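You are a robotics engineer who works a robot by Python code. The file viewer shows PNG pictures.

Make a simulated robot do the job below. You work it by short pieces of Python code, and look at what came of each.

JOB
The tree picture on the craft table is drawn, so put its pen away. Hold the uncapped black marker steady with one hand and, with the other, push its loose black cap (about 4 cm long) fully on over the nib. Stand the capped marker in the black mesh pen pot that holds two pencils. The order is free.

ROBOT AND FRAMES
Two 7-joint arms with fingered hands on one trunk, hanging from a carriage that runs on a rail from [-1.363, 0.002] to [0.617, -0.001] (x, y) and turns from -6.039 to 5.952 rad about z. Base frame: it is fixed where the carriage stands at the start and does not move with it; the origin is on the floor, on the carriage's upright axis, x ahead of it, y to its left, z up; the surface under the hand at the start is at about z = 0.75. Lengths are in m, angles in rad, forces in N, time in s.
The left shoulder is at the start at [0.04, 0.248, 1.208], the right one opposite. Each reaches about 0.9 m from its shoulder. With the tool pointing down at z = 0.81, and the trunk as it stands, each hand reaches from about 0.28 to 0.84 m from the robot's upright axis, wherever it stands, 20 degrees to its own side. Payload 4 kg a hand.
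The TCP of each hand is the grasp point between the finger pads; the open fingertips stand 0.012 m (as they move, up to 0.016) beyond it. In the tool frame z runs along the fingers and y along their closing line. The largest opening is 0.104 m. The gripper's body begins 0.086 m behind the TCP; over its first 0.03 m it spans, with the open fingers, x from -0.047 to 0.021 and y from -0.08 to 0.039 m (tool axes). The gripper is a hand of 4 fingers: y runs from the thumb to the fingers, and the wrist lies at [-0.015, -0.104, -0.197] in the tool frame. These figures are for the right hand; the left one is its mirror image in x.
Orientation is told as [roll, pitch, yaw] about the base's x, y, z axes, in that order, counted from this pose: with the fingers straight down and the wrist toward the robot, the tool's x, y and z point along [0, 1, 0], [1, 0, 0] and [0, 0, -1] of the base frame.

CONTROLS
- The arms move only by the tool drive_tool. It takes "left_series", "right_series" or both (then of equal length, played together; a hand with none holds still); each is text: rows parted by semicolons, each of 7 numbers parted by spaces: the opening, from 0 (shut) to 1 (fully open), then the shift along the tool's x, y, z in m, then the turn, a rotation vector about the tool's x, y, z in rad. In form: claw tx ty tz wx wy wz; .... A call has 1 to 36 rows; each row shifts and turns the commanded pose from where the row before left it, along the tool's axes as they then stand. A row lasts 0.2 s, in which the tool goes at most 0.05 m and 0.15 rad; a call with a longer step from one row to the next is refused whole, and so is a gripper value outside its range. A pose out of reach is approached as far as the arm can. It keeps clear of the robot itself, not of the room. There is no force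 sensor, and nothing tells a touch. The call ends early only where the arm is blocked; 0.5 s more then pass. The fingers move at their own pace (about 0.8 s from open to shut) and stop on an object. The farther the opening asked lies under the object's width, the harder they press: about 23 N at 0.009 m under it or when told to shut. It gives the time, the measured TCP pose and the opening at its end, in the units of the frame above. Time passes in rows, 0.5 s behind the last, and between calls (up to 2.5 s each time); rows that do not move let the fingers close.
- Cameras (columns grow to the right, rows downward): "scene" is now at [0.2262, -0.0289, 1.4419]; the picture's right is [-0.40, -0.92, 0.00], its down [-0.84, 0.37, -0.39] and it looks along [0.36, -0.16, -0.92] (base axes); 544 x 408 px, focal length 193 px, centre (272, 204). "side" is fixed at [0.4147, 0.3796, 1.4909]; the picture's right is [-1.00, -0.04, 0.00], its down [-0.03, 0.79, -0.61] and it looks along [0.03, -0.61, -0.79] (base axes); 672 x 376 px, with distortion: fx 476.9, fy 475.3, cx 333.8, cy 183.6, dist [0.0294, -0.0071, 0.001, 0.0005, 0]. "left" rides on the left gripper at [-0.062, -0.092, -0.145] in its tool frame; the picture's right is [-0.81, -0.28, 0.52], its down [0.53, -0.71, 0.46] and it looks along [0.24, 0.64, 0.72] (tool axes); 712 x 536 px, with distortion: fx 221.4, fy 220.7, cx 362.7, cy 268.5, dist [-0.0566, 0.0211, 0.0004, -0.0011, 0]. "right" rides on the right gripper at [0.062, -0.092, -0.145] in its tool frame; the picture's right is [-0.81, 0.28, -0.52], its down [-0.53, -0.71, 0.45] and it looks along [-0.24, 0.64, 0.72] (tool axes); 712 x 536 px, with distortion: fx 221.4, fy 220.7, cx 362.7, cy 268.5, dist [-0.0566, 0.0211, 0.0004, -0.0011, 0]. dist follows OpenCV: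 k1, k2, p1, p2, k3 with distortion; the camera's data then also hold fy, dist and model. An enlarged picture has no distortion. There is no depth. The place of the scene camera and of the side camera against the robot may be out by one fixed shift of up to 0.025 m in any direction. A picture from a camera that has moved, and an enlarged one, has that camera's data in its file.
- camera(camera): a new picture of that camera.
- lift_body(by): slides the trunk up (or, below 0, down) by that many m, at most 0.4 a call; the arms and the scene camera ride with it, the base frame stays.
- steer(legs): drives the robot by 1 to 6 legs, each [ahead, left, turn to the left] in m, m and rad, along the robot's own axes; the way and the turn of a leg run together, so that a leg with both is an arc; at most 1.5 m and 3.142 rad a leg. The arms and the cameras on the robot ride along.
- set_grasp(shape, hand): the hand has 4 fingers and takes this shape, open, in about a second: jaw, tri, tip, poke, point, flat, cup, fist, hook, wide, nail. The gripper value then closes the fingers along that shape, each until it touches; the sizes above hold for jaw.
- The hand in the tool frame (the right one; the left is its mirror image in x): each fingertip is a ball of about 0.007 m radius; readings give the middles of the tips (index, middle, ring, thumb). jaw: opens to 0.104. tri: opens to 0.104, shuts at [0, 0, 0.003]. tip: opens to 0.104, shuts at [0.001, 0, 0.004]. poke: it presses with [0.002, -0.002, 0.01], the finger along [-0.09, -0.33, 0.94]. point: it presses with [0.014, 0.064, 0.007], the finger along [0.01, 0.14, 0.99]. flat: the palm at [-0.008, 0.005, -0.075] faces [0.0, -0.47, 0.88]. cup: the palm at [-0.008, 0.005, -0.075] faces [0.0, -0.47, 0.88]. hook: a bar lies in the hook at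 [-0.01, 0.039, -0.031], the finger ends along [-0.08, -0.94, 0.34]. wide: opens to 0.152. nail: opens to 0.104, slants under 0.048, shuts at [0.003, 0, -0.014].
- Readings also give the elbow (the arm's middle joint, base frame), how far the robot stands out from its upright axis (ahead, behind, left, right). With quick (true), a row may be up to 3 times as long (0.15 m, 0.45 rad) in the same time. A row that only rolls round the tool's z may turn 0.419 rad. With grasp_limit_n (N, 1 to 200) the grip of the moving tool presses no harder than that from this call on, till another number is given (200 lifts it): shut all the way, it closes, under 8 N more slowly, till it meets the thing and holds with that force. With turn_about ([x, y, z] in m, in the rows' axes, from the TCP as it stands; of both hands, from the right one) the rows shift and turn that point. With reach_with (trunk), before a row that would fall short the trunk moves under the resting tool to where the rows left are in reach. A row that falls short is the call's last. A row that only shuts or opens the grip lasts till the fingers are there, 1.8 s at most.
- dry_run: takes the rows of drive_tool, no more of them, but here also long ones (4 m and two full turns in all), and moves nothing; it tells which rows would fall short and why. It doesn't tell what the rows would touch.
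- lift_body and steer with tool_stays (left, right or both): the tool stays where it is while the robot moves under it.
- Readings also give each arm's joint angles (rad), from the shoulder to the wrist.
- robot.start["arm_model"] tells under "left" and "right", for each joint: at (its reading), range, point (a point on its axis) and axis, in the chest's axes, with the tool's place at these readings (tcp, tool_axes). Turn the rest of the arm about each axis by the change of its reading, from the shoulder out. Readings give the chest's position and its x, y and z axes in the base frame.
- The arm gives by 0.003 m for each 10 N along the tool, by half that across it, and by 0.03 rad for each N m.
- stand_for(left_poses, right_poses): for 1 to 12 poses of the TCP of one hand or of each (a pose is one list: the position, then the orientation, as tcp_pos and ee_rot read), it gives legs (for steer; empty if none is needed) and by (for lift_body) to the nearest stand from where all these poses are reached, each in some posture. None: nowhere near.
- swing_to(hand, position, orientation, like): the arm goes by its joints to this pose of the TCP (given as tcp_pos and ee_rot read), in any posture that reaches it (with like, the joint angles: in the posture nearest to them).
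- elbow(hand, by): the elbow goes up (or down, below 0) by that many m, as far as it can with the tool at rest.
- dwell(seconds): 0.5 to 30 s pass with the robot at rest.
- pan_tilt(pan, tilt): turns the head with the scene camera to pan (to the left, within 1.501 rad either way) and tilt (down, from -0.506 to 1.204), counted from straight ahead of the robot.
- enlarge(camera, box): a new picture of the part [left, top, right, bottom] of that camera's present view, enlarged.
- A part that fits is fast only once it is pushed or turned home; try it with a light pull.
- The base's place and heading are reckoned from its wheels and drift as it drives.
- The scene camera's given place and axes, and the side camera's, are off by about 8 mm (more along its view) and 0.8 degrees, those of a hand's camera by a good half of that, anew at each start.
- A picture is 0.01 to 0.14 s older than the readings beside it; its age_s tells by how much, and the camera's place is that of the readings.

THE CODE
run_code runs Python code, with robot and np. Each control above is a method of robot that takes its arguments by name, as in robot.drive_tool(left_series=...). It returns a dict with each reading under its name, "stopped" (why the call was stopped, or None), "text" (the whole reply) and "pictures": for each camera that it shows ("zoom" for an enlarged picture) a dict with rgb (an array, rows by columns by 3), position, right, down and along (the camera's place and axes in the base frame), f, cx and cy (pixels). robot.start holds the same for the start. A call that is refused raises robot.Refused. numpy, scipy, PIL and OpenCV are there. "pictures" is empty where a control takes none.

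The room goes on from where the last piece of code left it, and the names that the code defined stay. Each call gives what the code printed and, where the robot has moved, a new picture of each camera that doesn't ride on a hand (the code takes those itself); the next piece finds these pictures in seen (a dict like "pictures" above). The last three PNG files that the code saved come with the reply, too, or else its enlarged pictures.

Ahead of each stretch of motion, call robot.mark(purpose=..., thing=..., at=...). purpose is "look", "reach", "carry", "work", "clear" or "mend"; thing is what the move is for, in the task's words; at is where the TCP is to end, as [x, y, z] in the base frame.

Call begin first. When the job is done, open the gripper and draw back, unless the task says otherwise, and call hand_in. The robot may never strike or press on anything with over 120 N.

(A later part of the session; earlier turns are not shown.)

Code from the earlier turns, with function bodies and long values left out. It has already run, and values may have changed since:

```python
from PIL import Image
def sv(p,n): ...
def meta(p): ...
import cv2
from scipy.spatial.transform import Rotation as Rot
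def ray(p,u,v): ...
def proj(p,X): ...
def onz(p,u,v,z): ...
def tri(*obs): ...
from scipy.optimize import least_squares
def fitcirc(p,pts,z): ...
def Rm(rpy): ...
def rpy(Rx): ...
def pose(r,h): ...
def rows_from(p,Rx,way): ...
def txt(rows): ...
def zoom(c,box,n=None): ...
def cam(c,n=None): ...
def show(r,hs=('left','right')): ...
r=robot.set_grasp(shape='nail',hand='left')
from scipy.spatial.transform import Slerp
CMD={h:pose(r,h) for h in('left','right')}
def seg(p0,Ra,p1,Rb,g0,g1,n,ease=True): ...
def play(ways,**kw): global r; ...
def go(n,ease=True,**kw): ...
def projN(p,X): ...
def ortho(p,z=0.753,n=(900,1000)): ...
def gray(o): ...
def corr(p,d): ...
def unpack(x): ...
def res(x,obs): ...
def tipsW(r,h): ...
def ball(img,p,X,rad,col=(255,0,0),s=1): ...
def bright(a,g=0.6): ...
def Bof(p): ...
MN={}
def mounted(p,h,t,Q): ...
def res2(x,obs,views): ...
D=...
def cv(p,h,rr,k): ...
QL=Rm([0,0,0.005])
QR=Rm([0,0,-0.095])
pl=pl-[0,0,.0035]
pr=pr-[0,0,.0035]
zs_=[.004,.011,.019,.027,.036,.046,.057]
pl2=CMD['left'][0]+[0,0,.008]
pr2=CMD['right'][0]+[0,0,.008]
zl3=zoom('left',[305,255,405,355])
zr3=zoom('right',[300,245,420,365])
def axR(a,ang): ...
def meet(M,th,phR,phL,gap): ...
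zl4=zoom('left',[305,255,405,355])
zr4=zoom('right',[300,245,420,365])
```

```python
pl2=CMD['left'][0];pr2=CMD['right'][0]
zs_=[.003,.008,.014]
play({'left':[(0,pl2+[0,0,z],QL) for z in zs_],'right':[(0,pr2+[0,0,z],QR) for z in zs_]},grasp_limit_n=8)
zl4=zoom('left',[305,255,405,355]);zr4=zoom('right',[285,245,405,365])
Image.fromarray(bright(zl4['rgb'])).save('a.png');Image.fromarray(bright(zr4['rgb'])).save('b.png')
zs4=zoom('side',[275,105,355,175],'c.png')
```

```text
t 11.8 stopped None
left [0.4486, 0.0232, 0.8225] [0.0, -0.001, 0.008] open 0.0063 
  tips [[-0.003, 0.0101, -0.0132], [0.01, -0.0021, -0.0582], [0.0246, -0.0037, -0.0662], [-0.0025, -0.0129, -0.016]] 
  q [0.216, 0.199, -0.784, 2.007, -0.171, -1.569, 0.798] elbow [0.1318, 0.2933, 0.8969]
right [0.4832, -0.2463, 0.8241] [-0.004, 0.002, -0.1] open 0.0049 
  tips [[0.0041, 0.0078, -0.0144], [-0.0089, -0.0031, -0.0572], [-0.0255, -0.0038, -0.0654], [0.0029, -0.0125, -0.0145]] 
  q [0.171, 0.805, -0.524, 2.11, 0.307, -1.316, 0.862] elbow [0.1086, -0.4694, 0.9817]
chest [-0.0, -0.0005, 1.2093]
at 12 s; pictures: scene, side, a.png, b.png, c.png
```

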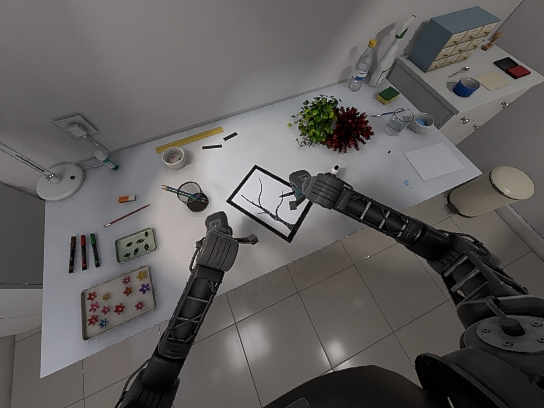

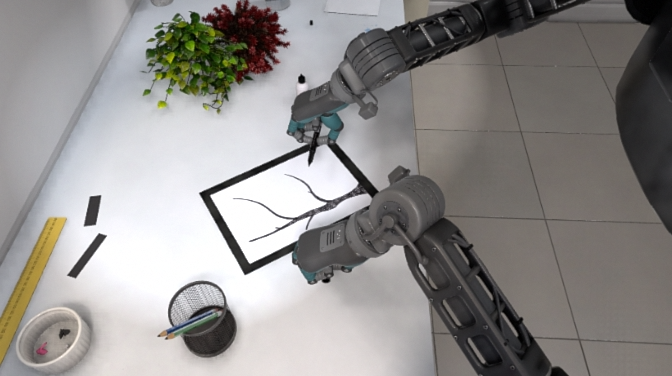

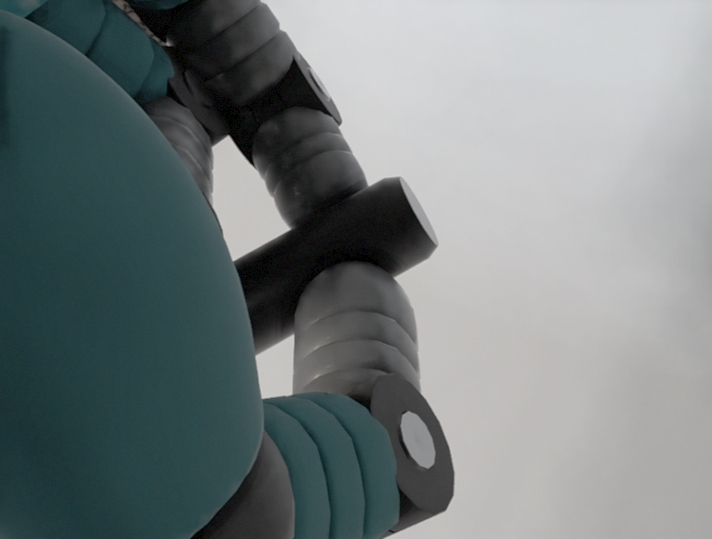

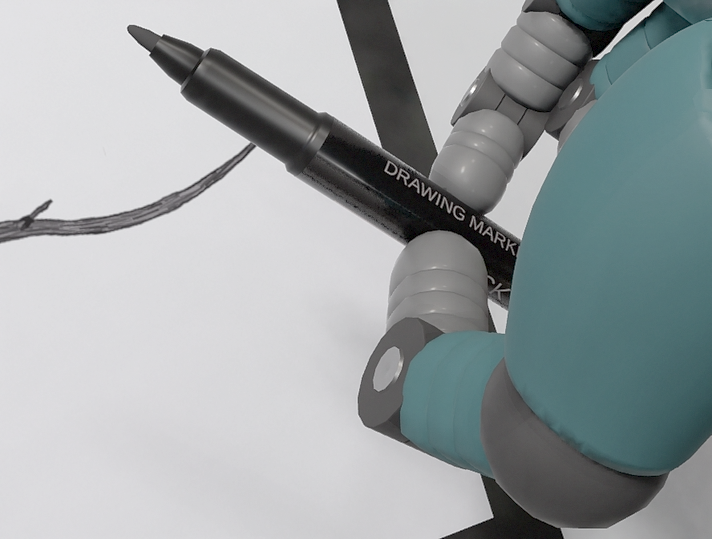

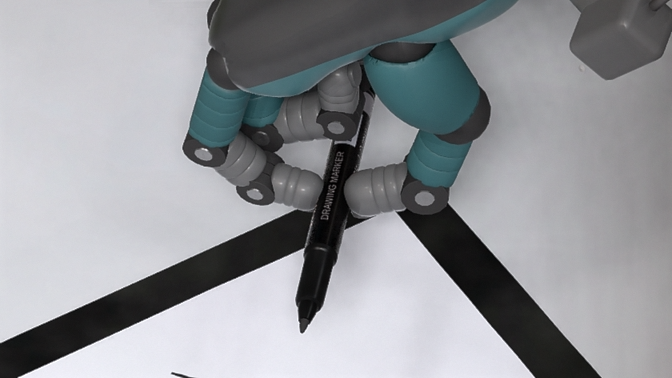

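```python
tR,QRn=CMD['right'][0],pose(r,'right')[1]
cr=corr(mounted(zr4,'right',tR,QRn),D['right']);cs=corr(zs4,D['side'])
nib,e=tri((cr,129,28),(cs,302.5,332));print(nib,e,QRn.T@(nib-tR))
sh,e=tri((cr,312,144),(cs,321,251));print(sh,e,QRn.T@(sh-tR),np.linalg.norm(sh-nib))
def plane(p,a,b):
    o,d1=ray(p,*a);_,d2=ray(p,*b);n=np.cross(d1,d2);return o,n/np.linalg.norm(n)
o1,n1=plane(cr,(129,28),(440,222));o2,n2=plane(cs,(302.5,332),(346,150))
d=np.cross(n1,n2);d/=np.linalg.norm(d);print(QRn.T@d)
# cap: in the left camera
cl=corr(mounted(zl4,'left',np.zeros(3),np.eye(3)),D['left'])
print(onz(cl,419,211,-0.0145),onz(cl,250,304,-0.0145))
```

```text
[ 0.4886 -0.18    0.8344] [0.0003 0.0003] [ 0.0662 -0.0017 -0.0127]
[ 0.4843 -0.2141  0.8365] [0.0003 0.0003] [ 0.0319 -0.0026 -0.0146] 0.03443395039243944
[0.9995 0.0147 0.0289]
[-0.0171 -0.003  -0.0145] [ 0.0118 -0.0013 -0.0145]
at 12 s; pictures: none, as the robot has not moved
```

```python
NIB=np.array([0.0662,-0.0017,-0.0127]);MD=np.array([0.999,0.02,0.035]);MD/=np.linalg.norm(MD)
RIM=np.array([0.024,-0.001,-0.0145]);CD=np.array([1,0.03,0.]);CD/=np.linalg.norm(CD)
def align(a,b):
    c=np.cross(a,b);s=np.linalg.norm(c);return np.eye(3) if s<1e-9 else Rot.from_rotvec(c/s*np.arctan2(s,a@b)).as_matrix()
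M=np.array([0.50,0.02,1.04]);T=axR([0,1,0],0.5);AX=T@[0,0,1]
Qr=T@Rm([np.pi/2,0,0]);Qr=align(Qr@MD,AX)@Qr
Ql=T@axR([0,0,1],-0.1)@Rm([-np.pi/2,0,0]);Ql=align(Ql@CD,-AX)@Ql
Pr=M-Qr@NIB;Pl=M+0.015*AX-Ql@RIM
n=19
def sm(s): s=min(max(s,0),1);return 0.5*s+0.5*(3*s*s-2*s**3)
sl=Slerp([0,1],Rot.from_matrix([CMD['left'][1],Ql]));sr=Slerp([0,1],Rot.from_matrix([CMD['right'][1],Qr]))
wl=[];wr=[]
for i in range(1,n+1):
    s=sm(i/16);u=i/n
    # left: curved path that ends along the axis
    b=sm(u);P0,P1,P2=CMD['left'][0],Pl+0.10*AX+[0,0.04,0],Pl
    wl.append((0,(1-b)**2*P0+2*b*(1-b)*P1+b*b*P2,sl(s).as_matrix()))
    P0,P2=CMD['right'][0],Pr;P1=np.array([0.475,-0.17,0.96])
    wr.append((0,(1-s)**2*P0+2*s*(1-s)*P1+s*s*P2,sr(s).as_matrix()))
for (g,p,Q),(g2,p2,Q2) in zip(wl,wr): print(p,p2,'nib in L',Q.T@(p2+Q2@NIB-p),'camR in L',Q.T@(p2+Q2@MN['right'][0]-p))
print(robot.dry_run(left_series=txt(rows_from(*CMD['left'],wl)),right_series=txt(rows_from(*CMD['right'],wr)))['text'])
print(np.abs(np.linalg.norm(np.array(rows_from(*CMD['left'],wl))[:,4:],axis=1)).max(),np.linalg.norm(np.array(rows_from(*CMD['right'],wr))[:,4:],axis=1).max())
```

```text
[0.456  0.0255 0.8422] [ 0.483  -0.2403  0.832 ] nib in L [-0.2013  0.029   0.0047] camR in L [-0.2096 -0.0624 -0.1267]
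[0.4643 0.0269 0.8663] [ 0.4822 -0.2324  0.8444] nib in L [-0.1947  0.0187  0.0253] camR in L [-0.2198 -0.0744 -0.1026]
[0.4734 0.0283 0.893 ] [ 0.4813 -0.2223  0.8583] nib in L [-0.1837  0.0083  0.0479] camR in L [-0.2281 -0.0874 -0.0727]
[0.4829 0.0295 0.9211] [ 0.4803 -0.2099  0.8732] nib in L [-0.1677 -0.0012  0.0707] camR in L [-0.2324 -0.1002 -0.0374]
[0.4924 0.0306 0.9495] [ 0.4793 -0.1951  0.8885] nib in L [-0.1465 -0.009   0.0917] camR in L [-0.2305 -0.1117  0.0019]
[0.5014 0.0313 0.977 ] [ 0.4782 -0.1781  0.9034] nib in L [-0.1206 -0.0145  0.1091] camR in L [-0.2207 -0.121   0.0434]
[0.5097 0.0316 1.0028] [ 0.4772 -0.1589  0.9176] nib in L [-0.0912 -0.0176  0.1211] camR in L [-0.2022 -0.1271  0.0842]
[0.5169 0.0314 1.0261] [ 0.4762 -0.1378  0.9307] nib in L [-0.06   -0.0182  0.1263] camR in L [-0.1751 -0.1295  0.1213]
[0.5229 0.0307 1.0462] [ 0.4753 -0.1151  0.9424] nib in L [-0.0291 -0.0167  0.1242] camR in L [-0.1409 -0.1281  0.1518]
[0.5275 0.0294 1.0628] [ 0.4744 -0.0913  0.9525] nib in L [-0.0006 -0.0137  0.1149] camR in L [-0.102  -0.1232  0.1732]
[0.5307 0.0277 1.0756] [ 0.4736 -0.0671  0.9609] nib in L [ 0.0235 -0.01    0.0992] camR in L [-0.0616 -0.1157  0.1844]
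[0.5324 0.0255 1.0846] [ 0.4729 -0.043   0.9676] nib in L [ 0.0419 -0.0063  0.0789] camR in L [-0.023  -0.1066  0.1856]
[0.5327 0.0228 1.0899] [ 0.4723 -0.0198  0.9728] nib in L [ 0.0538 -0.0031  0.056 ] camR in L [ 0.0108 -0.0972  0.1784]
[0.5319 0.0199 1.092 ] [0.4718 0.0015 0.9766] nib in L [ 0.0594 -0.001   0.0328] camR in L [ 0.0379 -0.0885  0.1653]
[0.5301 0.0168 1.0913] [0.4715 0.0201 0.9792] nib in L [ 0.0595 -0.      0.0115] camR in L [ 0.0572 -0.0813  0.1495]
[0.5276 0.0136 1.0884] [0.4712 0.035  0.9809] nib in L [ 0.0557  0.     -0.0062] camR in L [ 0.0686 -0.0761  0.1341]
[0.5247 0.0106 1.084 ] [0.4712 0.035  0.9809] nib in L [ 0.0505  0.     -0.0093] camR in L [ 0.0634 -0.0761  0.131 ]
[0.5217 0.0078 1.079 ] [0.4712 0.035  0.9809] nib in L [ 0.0446 -0.0002 -0.0121] camR in L [ 0.0576 -0.0764  0.1282]
[0.5189 0.0054 1.0741] [0.4712 0.035  0.9809] nib in L [ 0.039  -0.0006 -0.0145] camR in L [ 0.0519 -0.0767  0.1259]
every row is in reach
left fingertips at the last pose, as now bent (base frame): [[0.53, 0.017, 1.071], [0.517, 0.063, 1.064], [0.508, 0.071, 1.051], [0.51, 0.021, 1.082]]
right fingertips at the last pose, as now bent (base frame): [[0.48, 0.021, 0.98], [0.463, -0.023, 0.972], [0.455, -0.029, 0.958], [0.461, 0.02, 0.989]]
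0.12952667368730475 0.12774940530014742
at 12 s; pictures: scene, side
```

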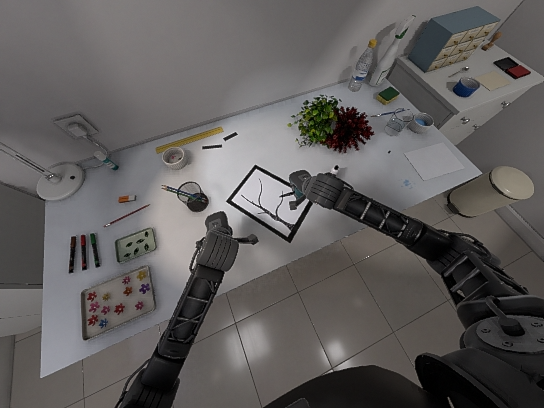

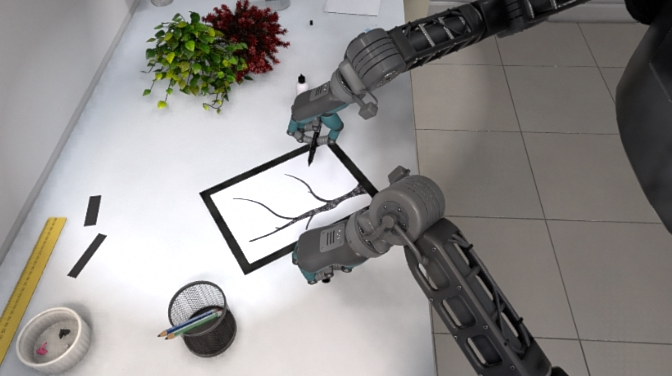

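```python
robot.mark(purpose='carry',thing='cap to the nib of the black marker',at=[float(v) for v in Pl])
play({'left':wl,'right':wr})
Rf=cam('right','r.png')
Sc=cam('scene')
u=proj(corr(Sc,D['scene']),M+0.005*AX);print(u)
zc1=zoom('scene',[u[0]-45,u[1]-34,u[0]+45,u[1]+34],'a.png')
u=proj(corr(Rf,D['right']),M+0.005*AX);print(u)
zr5=zoom('right',[u[0]-75,u[1]-56,u[0]+75,u[1]+56],'b.png')
```

```text
t 16.0 stopped None
left [0.5164, 0.0044, 1.0735] [-1.625, 0.526, -0.118] open 0.0065 
  tips [[-0.003, 0.0101, -0.0132], [0.01, -0.0021, -0.0582], [0.0246, -0.0037, -0.0662], [-0.0025, -0.0129, -0.016]] 
  q [0.291, 0.216, -0.229, 2.018, 1.107, -1.143, 1.431] elbow [0.1605, 0.3107, 0.9121]
right [0.4703, 0.0354, 0.9798] [1.605, 0.482, 0.0] open 0.0057 
  tips [[0.0041, 0.0078, -0.0144], [-0.0089, -0.0031, -0.0572], [-0.0255, -0.0038, -0.0654], [0.0029, -0.0125, -0.0145]] 
  q [0.007, 0.223, -0.377, 2.091, 0.89, -0.84, 1.374] elbow [0.0732, -0.3092, 0.8886]
chest [0.0004, 0.0003, 1.2074]
[202.1768 184.6369]
[287.4102 244.4547]
at 16 s; pictures: scene, side, r.png, a.png, b.png
```

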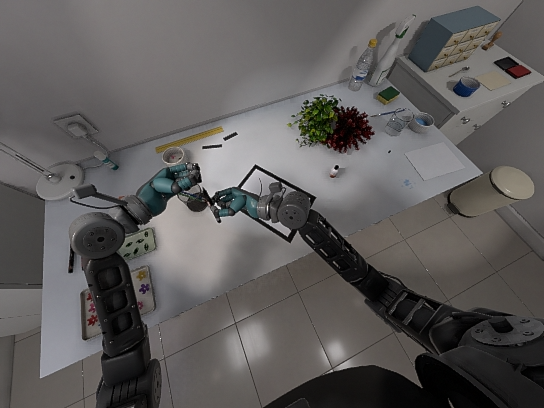

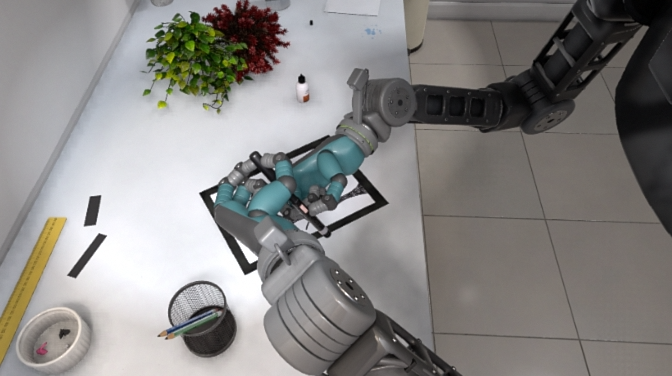

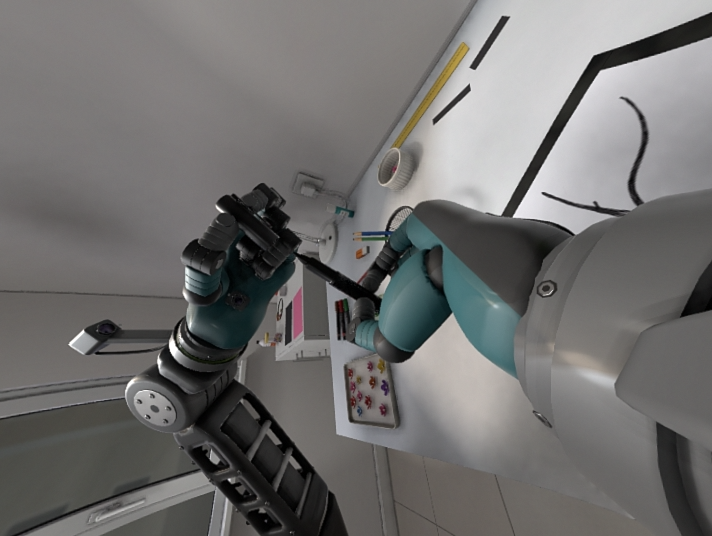

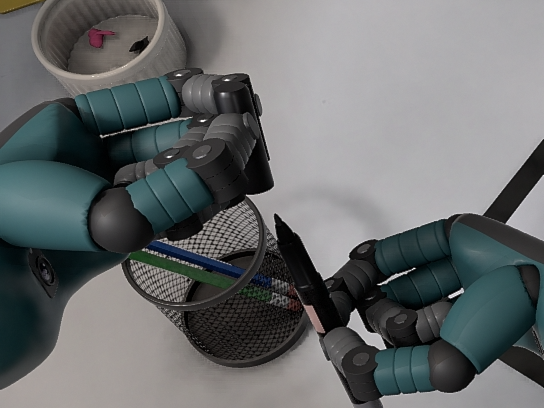

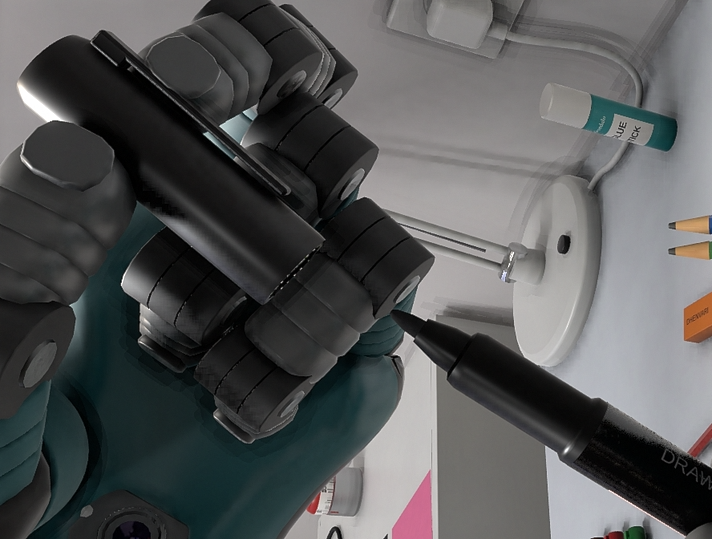

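```python
def up(p,box,s,n,g=0.55):
    x0,y0,x1,y1=box;img=bright(p['rgb'][y0:y1,x0:x1],g)
    img=cv2.resize(img,None,fx=s,fy=s,interpolation=cv2.INTER_CUBIC)
    q=dict(p);q['rgb']=img;q['f']=p['f']*s;q['cx']=(p['cx']-x0+.5)*s-.5;q['cy']=(p['cy']-y0+.5)*s-.5
    if n: Image.fromarray(img).save(n)
    return q
Uc=up(zc1,(190,60,380,340),3,'a.png')
zs5=zoom('side',[235,140,345,245]);Us=up(zs5,(100,0,570,378),2,'b.png')
zr5=zoom('right',[208,185,368,305]);Ur=up(zr5,(0,0,712,539),1.5,'c.png')
zl5=zoom('left',[305,255,405,355])
```

```text
at 16 s; pictures: a.png, b.png, c.png
```

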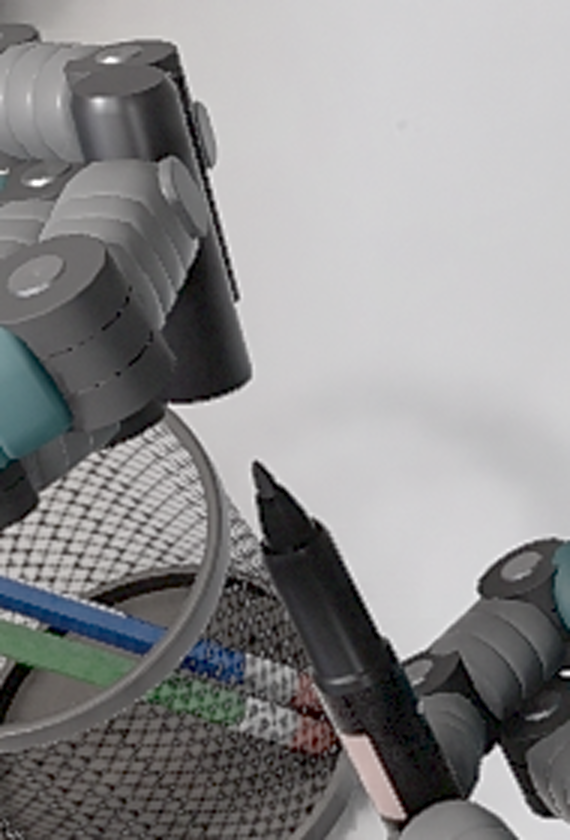

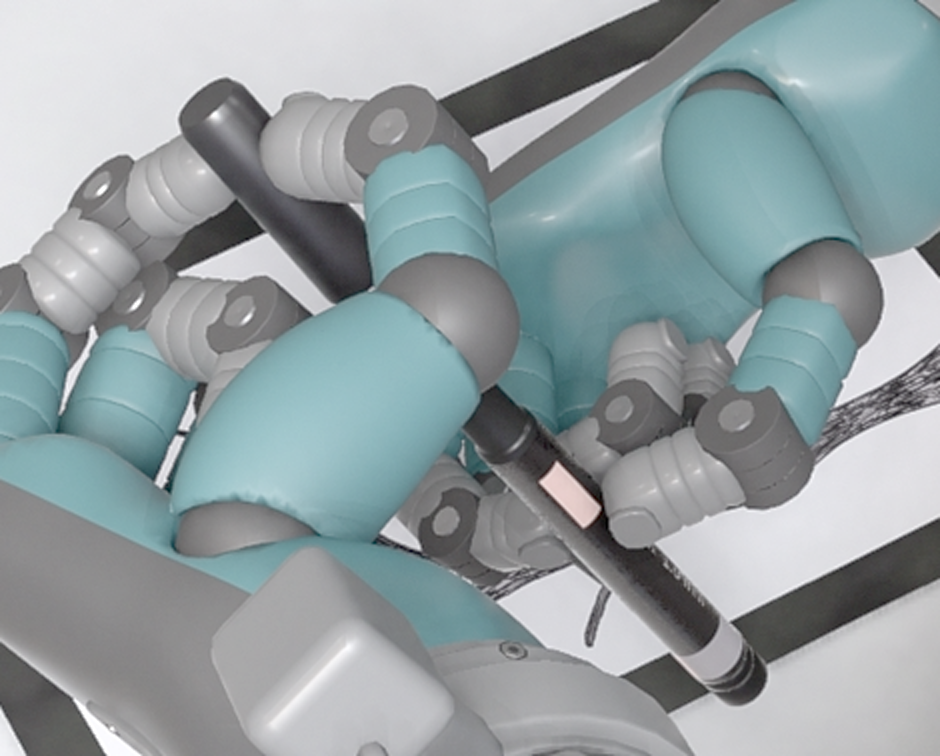

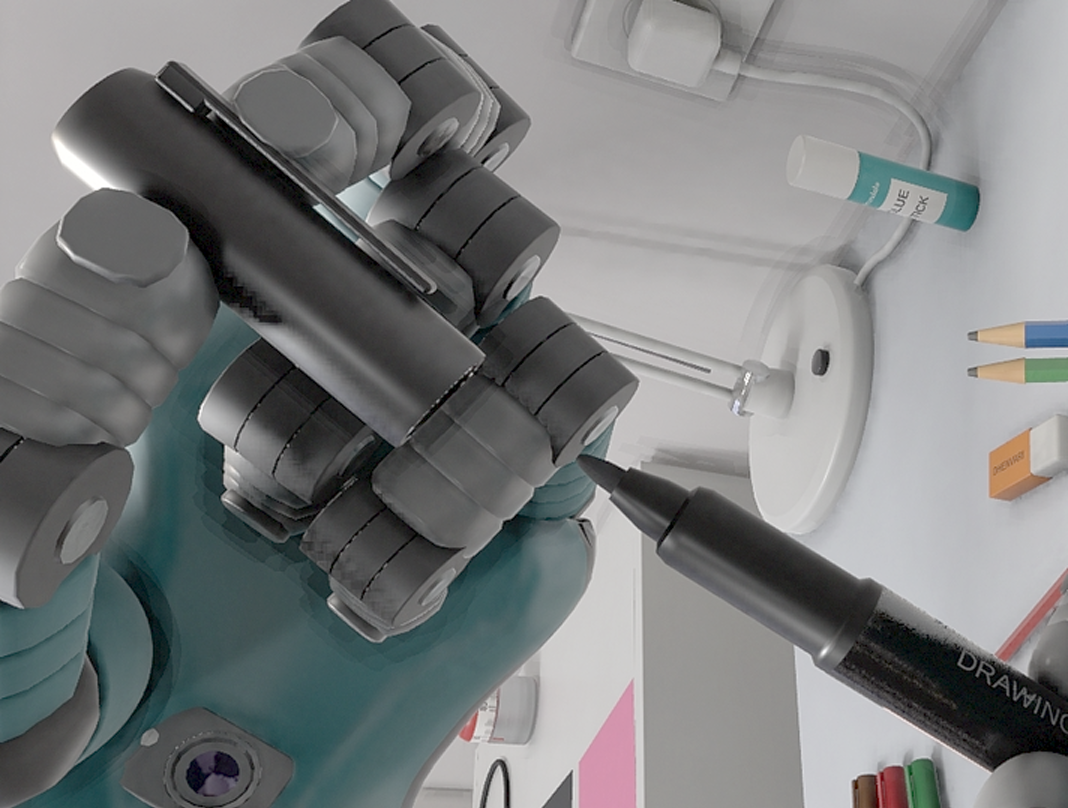

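```python
from scipy.ndimage import map_coordinates,gaussian_filter
def edge_pts(p,a,b,n=8,w=5):
    a=np.array(a,float);b=np.array(b,float);t=(b-a)/np.linalg.norm(b-a);nn=np.array([-t[1],t[0]]);img=gaussian_filter(p['rgb'].astype(float),(1,1,0));out=[]
    ss=np.arange(-w,w+.01,.25)
    for k in np.linspace(0,1,n):
        c=a+(b-a)*k
        pr=np.mean([[map_coordinates(img[...,ch],[c[1]+ss*nn[1]+j*t[1],c[0]+ss*nn[0]+j*t[0]],order=1) for ch in range(3)] for j in(-2,0,2)],0)
        g=np.linalg.norm(np.gradient(pr,axis=1),axis=0);i=g.argmax()
        if 0<i<len(ss)-1: out.append(c+ss[i]*nn)
    return out
def raydist(p,uv,P,d):
    o,v=ray(p,*uv);n_=np.cross(v,d);n_/=np.linalg.norm(n_);return abs((P-o)@n_)
def dirv(a0,x):
    e1=np.cross(a0,[0,1,0.]);e1/=np.linalg.norm(e1);e2=np.cross(a0,e1);v=a0+x[0]*e1+x[1]*e2;return v/np.linalg.norm(v)
RAD={'cap':0.0066,'neck':0.0048,'barrel':0.0055}
def fit(V,edges,pts,x0=None,fixrad=False):
    # V: name->camera; edges: (view,part,uv); pts: (view,obj,s,uv,sigma_px); s = distance from rim (cap) or from nib (marker)
    names=list(V)
    def un(x):
        cs={k:corr(V[k],np.r_[0,0,0,x[13+2*i:15+2*i],0]) for i,k in enumerate(names)}
        return x[0:3],dirv(AX,x[3:5]),x[5:8],dirv(AX,x[8:10]),dict(zip(RAD,x[10:13])),cs
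    def f(x):
        rim,ca,nib,ma,rad,cs=un(x);o=[]
        for v,part,uv in edges: o.append((raydist(cs[v],uv,*((rim,ca) if part=='cap' else (nib,ma)))-rad[part])/0.00015)
        for v,ob,s,uv,sg in pts:
            X=rim+ca*s if ob=='cap' else nib-ma*s;o+=list((proj(cs[v],X)-uv)/sg)
        o+=list(x[13:]/0.002);o+=[(rad[k]-RAD[k])/(1e-6 if fixrad else 0.0005) for k in RAD]
        return np.array(o)
    if x0 is None: x0=np.r_[M+.015*AX,0,0,M,0,0,list(RAD.values()),np.zeros(2*len(names))]
    s=least_squares(f,x0,x_scale=0.001,loss='soft_l1');rim,ca,nib,ma,rad,cs=un(s.x)
    off=rim-nib;lat=off-(off@ma)*ma
    print('rim',rim,'axis',ca,'\nnib',nib,'axis',ma,'\nangle',np.degrees(np.arccos(ca@ma)),'gap',off@ma,'lateral',lat,rad,'shifts',s.x[13:],'cost',s.cost)
    return rim,ca,nib,ma,rad,cs,s
def overlay(p,rim,ca,nib,ma,rad,n):
    img=p['rgb'].copy()
    def circ(P,d,r_,col):
        e1=np.cross(d,[0,1,0.]);e1/=np.linalg.norm(e1);e2=np.cross(d,e1);t=np.linspace(0,2*np.pi,48)
        for u,v in projN(p,P+r_*(np.outer(np.cos(t),e1)+np.outer(np.sin(t),e2))): cv2.circle(img,(int(round(u)),int(round(v))),1,col,-1)
    for s in(0,.0405): circ(rim+ca*s,ca,rad['cap'],(255,0,0))
    for s,r_ in((0,.0003),(.013,rad['neck']),(.0345,rad['barrel']),(.121,rad['barrel'])): circ(nib-ma*s,ma,r_,(0,255,0))
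    Image.fromarray(img).save(n)
tR,QRn=CMD['right'];tL,QLn=CMD['left']
V={'r':corr(mounted(Ur,'right',tR,QRn),D['right']),'c':corr(Uc,D['scene']),'s':corr(Us,D['side'])}
ED=[('r','cap',(440,318),(478,350),4),('r','cap',(62,160),(92,186),3),('r','cap',(235,311),(390,441),8),('r','neck',(715,494),(850,575),6),('r','neck',(670,566),(805,651),6),('r','barrel',(900,597),(1020,673),5),('r','barrel',(845,682),(980,764),5),
('c','cap',(238,318),(249,368),4),('c','cap',(76,112),(84,155),3),('c','neck',(328,533),(350,580),4),('c','neck',(270,570),(312,665),5),('c','barrel',(330,715),(375,812),4),
('s','cap',(245,88),(268,114),3),('s','cap',(186,141),(330,297),7),('s','barrel',(580,565),(700,690),6),('s','barrel',(665,560),(755,655),5)]
edges=[(v,pa,uv) for v,pa,a,b,n_ in ED for uv in edge_pts(V[v],a,b,n_)]
pts=[('r','cap',0,(440,400.5),2),('r','cap',.0405,(100,110),4),('r','m',0,(578,458),2),('c','m',0,(256,461),2),('c','cap',.0405,(120,83),3),('c','cap',0,(203,380),6),('s','cap',.0405,(206,103),3),('s','m',.121,(745,685),5)]
rim,ca,nib,ma,rad,cs,s=fit(V,edges,pts);print(s.fun)
for k,n_ in zip('crs',('a.png','b.png','c.png')): overlay(cs[k],rim,ca,nib,ma,rad,n_)
print('cap in L',QLn.T@(rim-tL),QLn.T@-ca,'marker in R',QRn.T@(nib-tR),QRn.T@ma)
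```

```text
rim [0.504  0.0215 1.0549] axis [ 0.5448 -0.1856  0.8178] 
nib [0.4991 0.0204 1.0409] axis [ 0.4662 -0.0186  0.8845] 
angle 11.264083588283299 gap 0.014590891504262477 lateral [-0.0019  0.0014  0.001 ] {'cap': np.float64(0.006535595799699679), 'neck': np.float64(0.0047935183609759385), 'barrel': np.float64(0.0058040781349384275)} shifts [-0.001   0.0001  0.0012 -0.0002  0.0009 -0.0013] cost 38.87216850042274
[ 0.3982  0.758   0.9491  1.1413 -0.3333 -0.0984 -0.3272 -0.1354  1.137   1.1261  0.9522  0.7764  0.434   0.2535  0.071  -0.7425 -0.5991  0.2759  0.426
  0.7621  0.9162 -0.3089 -0.004   0.1236  0.4338  0.9295  1.2471 -0.3353 -0.3467 -0.3582  0.0112  0.0016 -0.0583 -0.0934 -1.0634 -1.1057 -1.1486 -0.3189
 -0.1675 -0.2205  0.3435 -0.4755 -0.0394 -0.2278 -0.1577 -0.3063 -0.0159 -1.9794 -0.9726 -1.4483  0.7183  2.0031  2.7637  1.0451 -1.158  -1.1683 -1.1716
 -1.1749 -2.2732 -1.7836 -1.5555  1.094  -0.2803 -0.0394  0.2045  7.1495  0.0744 -0.3116  3.0097 -6.3288  2.342   0.0527 -0.0577  0.2625 -0.1087 -1.8093
  0.3702 -0.1608 -1.2531  0.2861  0.251   0.036  -0.5424  0.3888  0.1828  0.4362 -1.2319 -0.8075 -0.4833  0.0576  0.5763 -0.078   0.4623 -0.6388 -0.1288
 -0.013   0.6082]
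cap in L [ 0.0241 -0.0048 -0.0157] [ 0.9815 -0.0747 -0.1761] marker in R [ 0.0666 -0.003  -0.0123] [0.9999 0.0051 0.0164]
at 16 s; pictures: a.png, b.png, c.png
```

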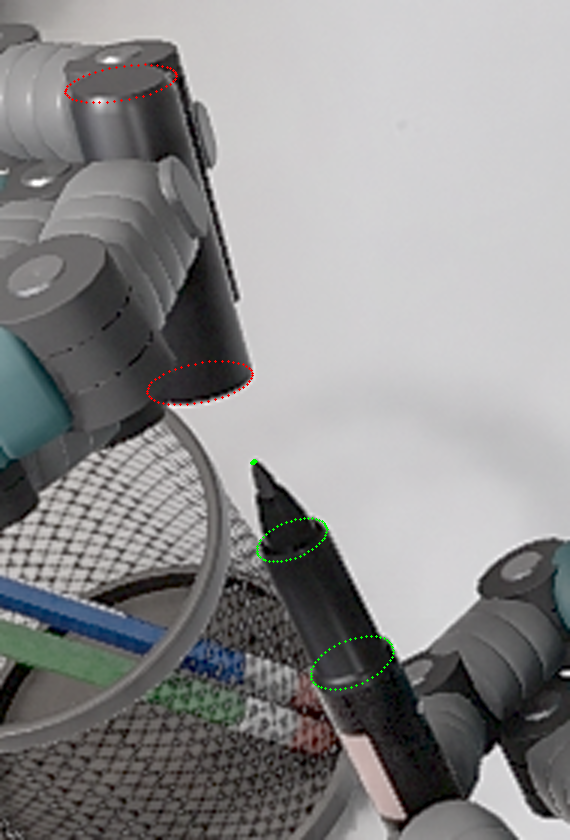

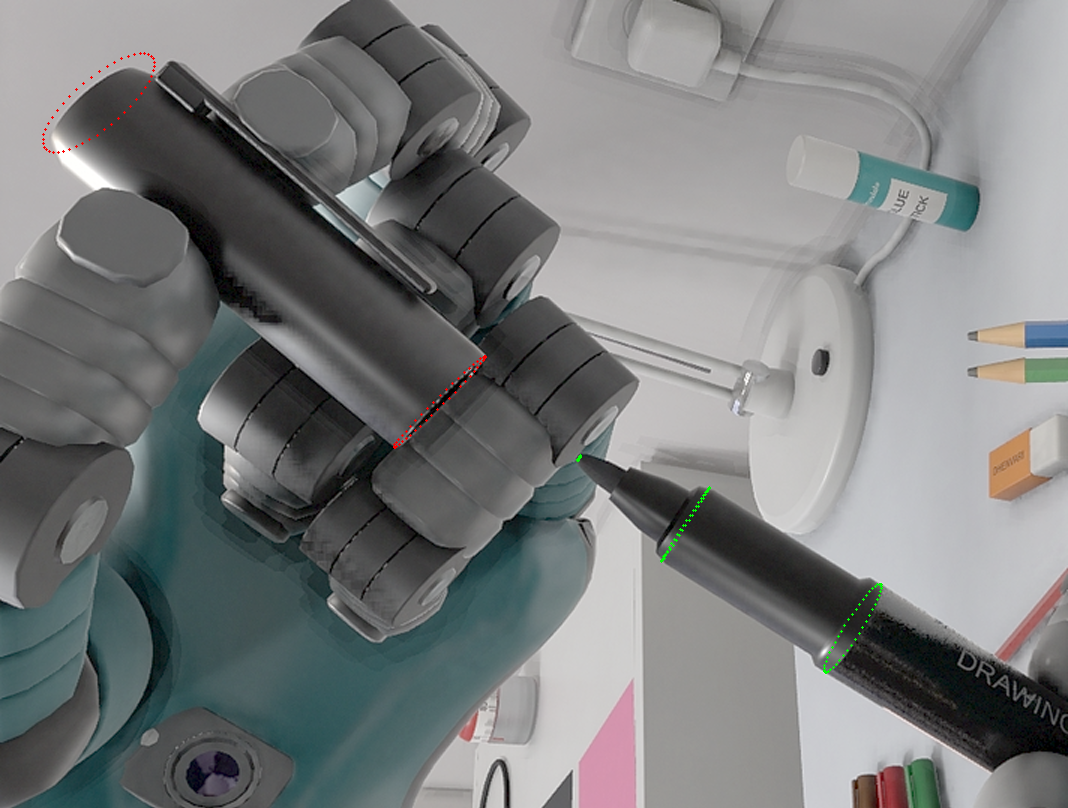

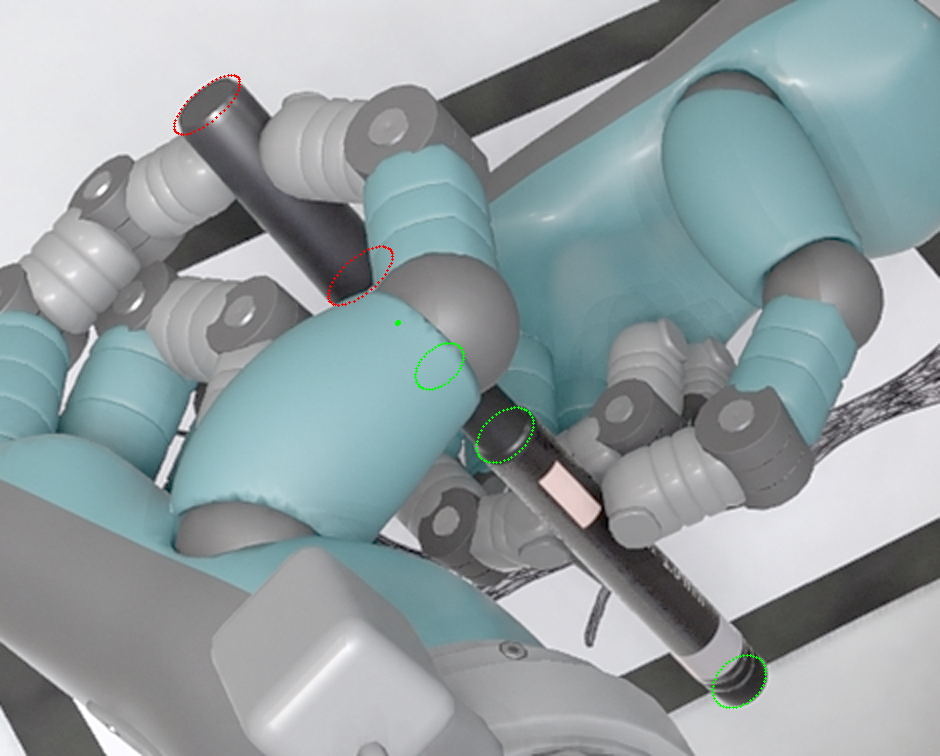

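```python
pts=[('r','cap',0,(440,400.5),2),('r','cap',.0395,(98,108),5),('r','m',0,(578,458),2),('c','m',0,(256,461),2),('c','cap',.0395,(120,83),3),('c','cap',0,(203,380),6),('s','cap',.0395,(206,103),3)]
rim,ca,nib,ma,rad,cs,s=fit(V,edges,pts)
def realign(rim,ca,target,ma):
    tL,QLn=CMD['left'];dR=align(ca,ma)
    return target-dR@(rim-tL),dR@QLn
p_,Q_=realign(rim,ca,nib+0.004*ma,ma)
robot.mark(purpose='work',thing='cap onto the black marker',at=[float(v) for v in p_-0.038*ma])
go(4,left=(p_,Q_,0))
def views3():
    global Uc,Us,Ur,Ul
    Uc=up(zoom('scene',[157,151,247,219]),(190,60,380,340),3,'a.png')
    Us=up(zoom('side',[235,140,345,245]),(100,0,570,378),2,'b.png')
    Ur=up(zoom('right',[228,195,378,308]),(0,0,712,536),1.5,'c.png')
    return {'r':corr(mounted(Ur,'right',*CMD['right']),D['right']),'c':corr(Uc,D['scene']),'s':corr(Us,D['side'])}
V=views3()
```

```text
rim [0.5034 0.0211 1.0565] axis [ 0.5446 -0.1859  0.8178] 
nib [0.4984 0.0201 1.0425] axis [ 0.466  -0.0186  0.8846] 
angle 11.278943651307753 gap 0.0146673491139431 lateral [-0.0019  0.0013  0.001 ] {'cap': np.float64(0.006499573655183562), 'neck': np.float64(0.004760116285326691), 'barrel': np.float64(0.005768282342627277)} shifts [-0.0025  0.0002  0.0012 -0.0004  0.0021 -0.0018] cost 38.802865074552386
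t 17.2 stopped None
left [0.5144, 0.0093, 1.0669] [-1.782, 0.408, -0.106] open 0.0065 
  tips [[-0.003, 0.0101, -0.0132], [0.01, -0.0021, -0.0582], [0.0246, -0.0037, -0.0662], [-0.0025, -0.0129, -0.016]] 
  q [0.155, 0.222, -0.236, 2.037, 1.182, -0.883, 1.295] elbow [0.1219, 0.3126, 0.8994]
chest [-0.0007, -0.0005, 1.2076]
at 17 s; pictures: scene, side, a.png, b.png, c.png
```

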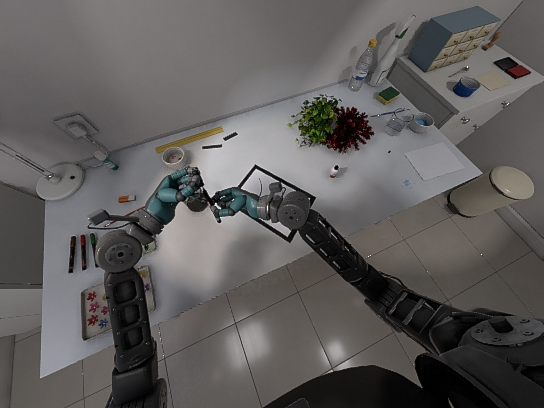

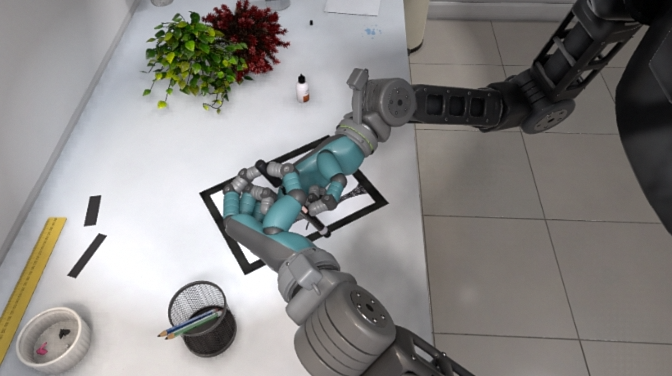

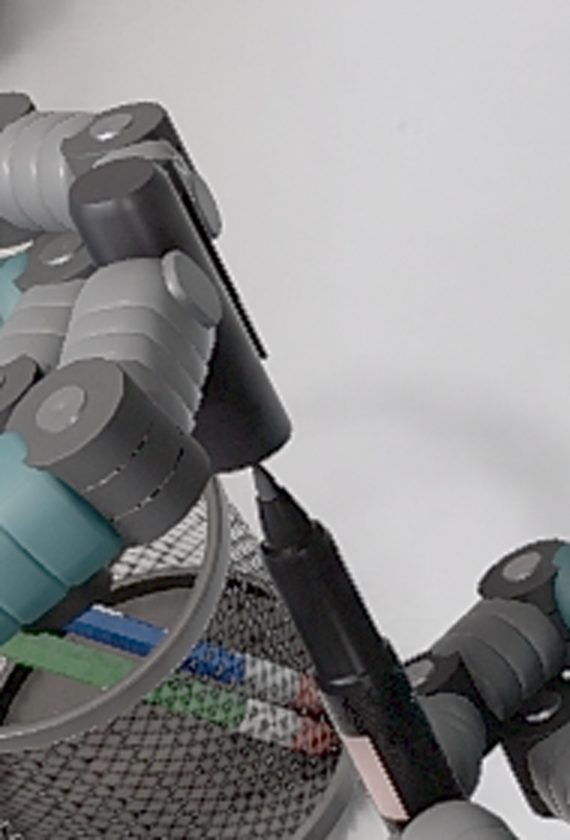

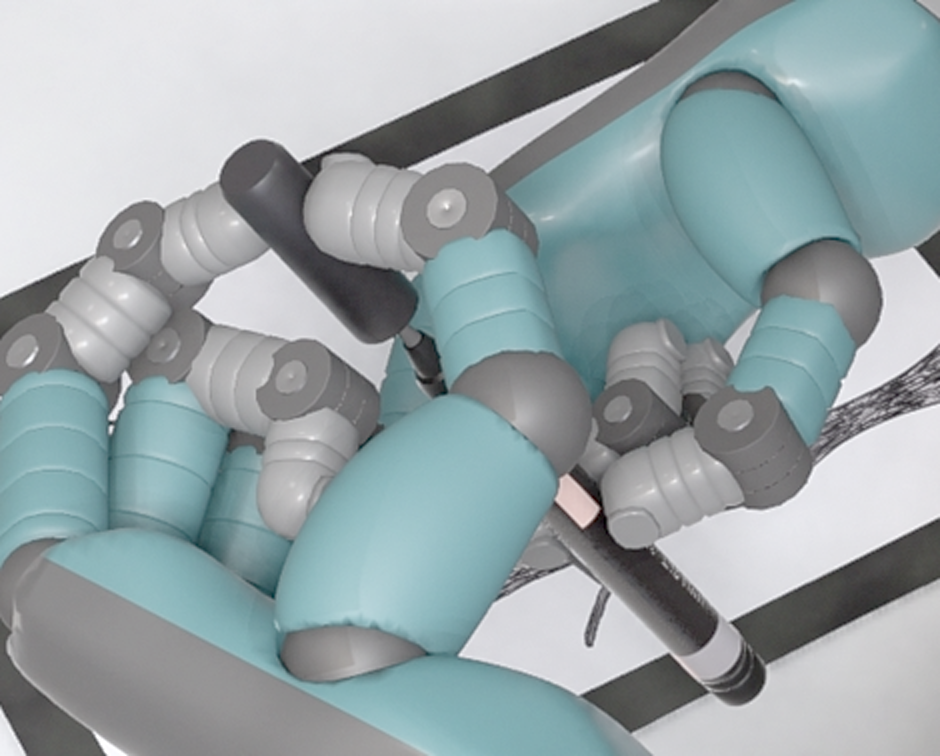

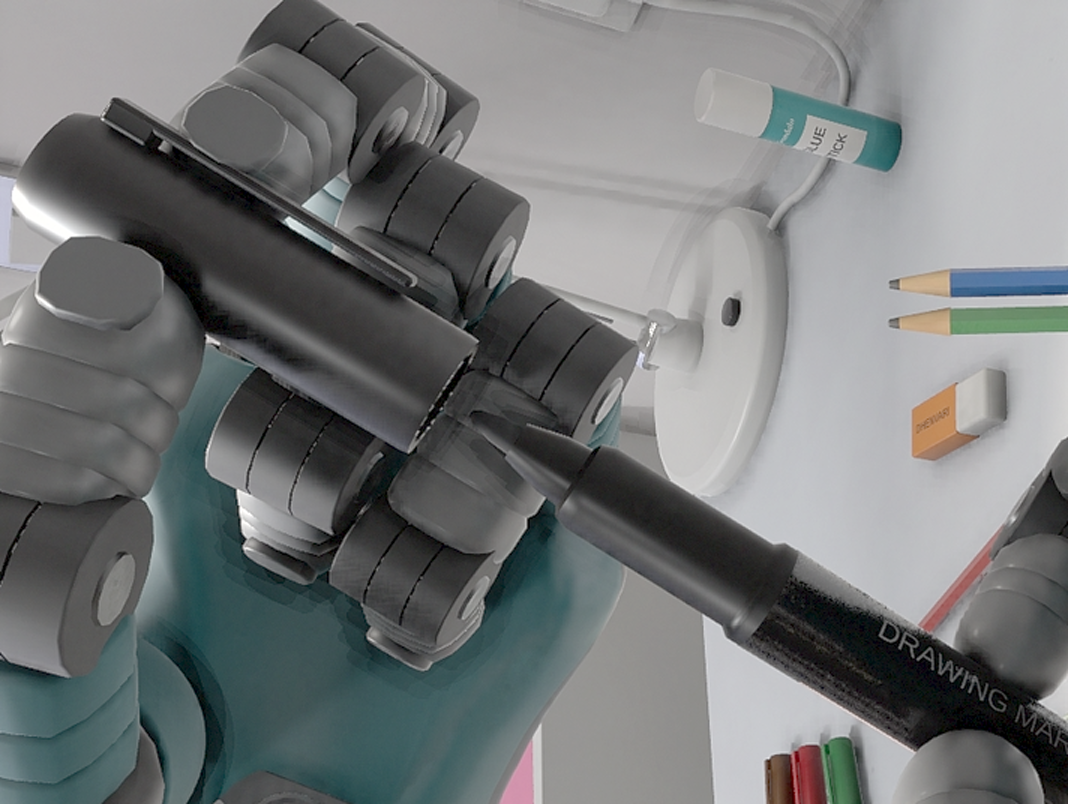

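```python
ED=[('r','cap',(425,307),(472,335),4),('r','cap',(22,219),(55,240),3),('r','cap',(225,342),(402,448),8),('r','neck',(620,452),(770,541),6),('r','neck',(570,530),(720,622),6),('r','barrel',(815,563),(945,645),5),('r','barrel',(760,655),(905,743),5),
('c','cap',(266,370),(287,418),4),('c','cap',(75,222),(90,256),3),('c','neck',(330,535),(350,580),4),('c','neck',(270,570),(312,665),5),('c','barrel',(330,715),(375,812),4),
('s','cap',(288,153),(308,176),3),('s','cap',(228,203),(355,332),7),('s','barrel',(580,565),(700,690),6),('s','barrel',(665,560),(755,655),5)]
edges=[(v,pa,uv) for v,pa,a,b,n_ in ED for uv in edge_pts(V[v],a,b,n_)]
pts=[('r','cap',0,(444,395.5),2),('r','cap',.0395,(55,160),5),('r','m',0,(470,413),2),('c','m',0,(256,462),3),('c','cap',.0395,(113,180),3),('c','cap',0,(243,443),6),('s','cap',.0395,(249,167),3)]
rim,ca,nib,ma,rad,cs,s=fit(V,edges,pts);print(s.fun)
for k,n_ in zip('crs',('a.png','b.png','c.png')): overlay(cs[k],rim,ca,nib,ma,rad,n_)
```

```text
rim [0.5007 0.0209 1.045 ] axis [ 0.4709 -0.0201  0.882 ] 
nib [0.499  0.0205 1.0422] axis [ 0.4641 -0.0202  0.8855] 
angle 0.43696657532279903 gap 0.0032517620877396632 lateral [ 0.0002  0.0004 -0.0001] {'cap': np.float64(0.006574638055592647), 'neck': np.float64(0.004763962501789894), 'barrel': np.float64(0.005827902977166661)} shifts [-0.002   0.0001  0.0006 -0.0002  0.0012 -0.0012] cost 42.62671680095697
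[-0.2228  0.1666  0.558   0.7875 -1.6975 -1.6639  1.3844  1.656   0.6615  0.614   0.4062  0.1966 -0.1761 -0.538  -0.4283  0.5314  0.648   0.9374  1.0574
 -0.3682  0.1938  0.4262  0.4925  0.8985  1.1386 -0.5629 -0.3745 -0.3599 -4.4205 -0.3301 -0.3785 -0.3924 -1.2758 -1.2959 -1.3163 -0.3768  0.0215  0.4225
  0.614   0.1967  0.7108 -0.1723  0.0124 -0.1634 -0.5596 -0.5187 -1.0707 -1.0115 -0.6524 -0.7304  1.6505  4.8212 -0.3322 -1.9785 -2.3591 -0.0566 -2.1762
 -1.4884 -1.3295 -0.6256  0.0887  0.5382  0.9944  8.7799  1.2519  0.3803  0.9339  0.7499  0.2492  4.1655 -0.4611 -1.5923  0.3501  1.3167 -0.358   0.2588
  0.1342 -0.6409 -0.5373  0.7271  0.8528 -0.3406 -0.343  -0.1466  0.1633 -1.0063  0.0709  0.3087 -0.075   0.5782 -0.5753 -0.0507 -0.0721  0.6558]
at 17 s; pictures: a.png, b.png, c.png
```

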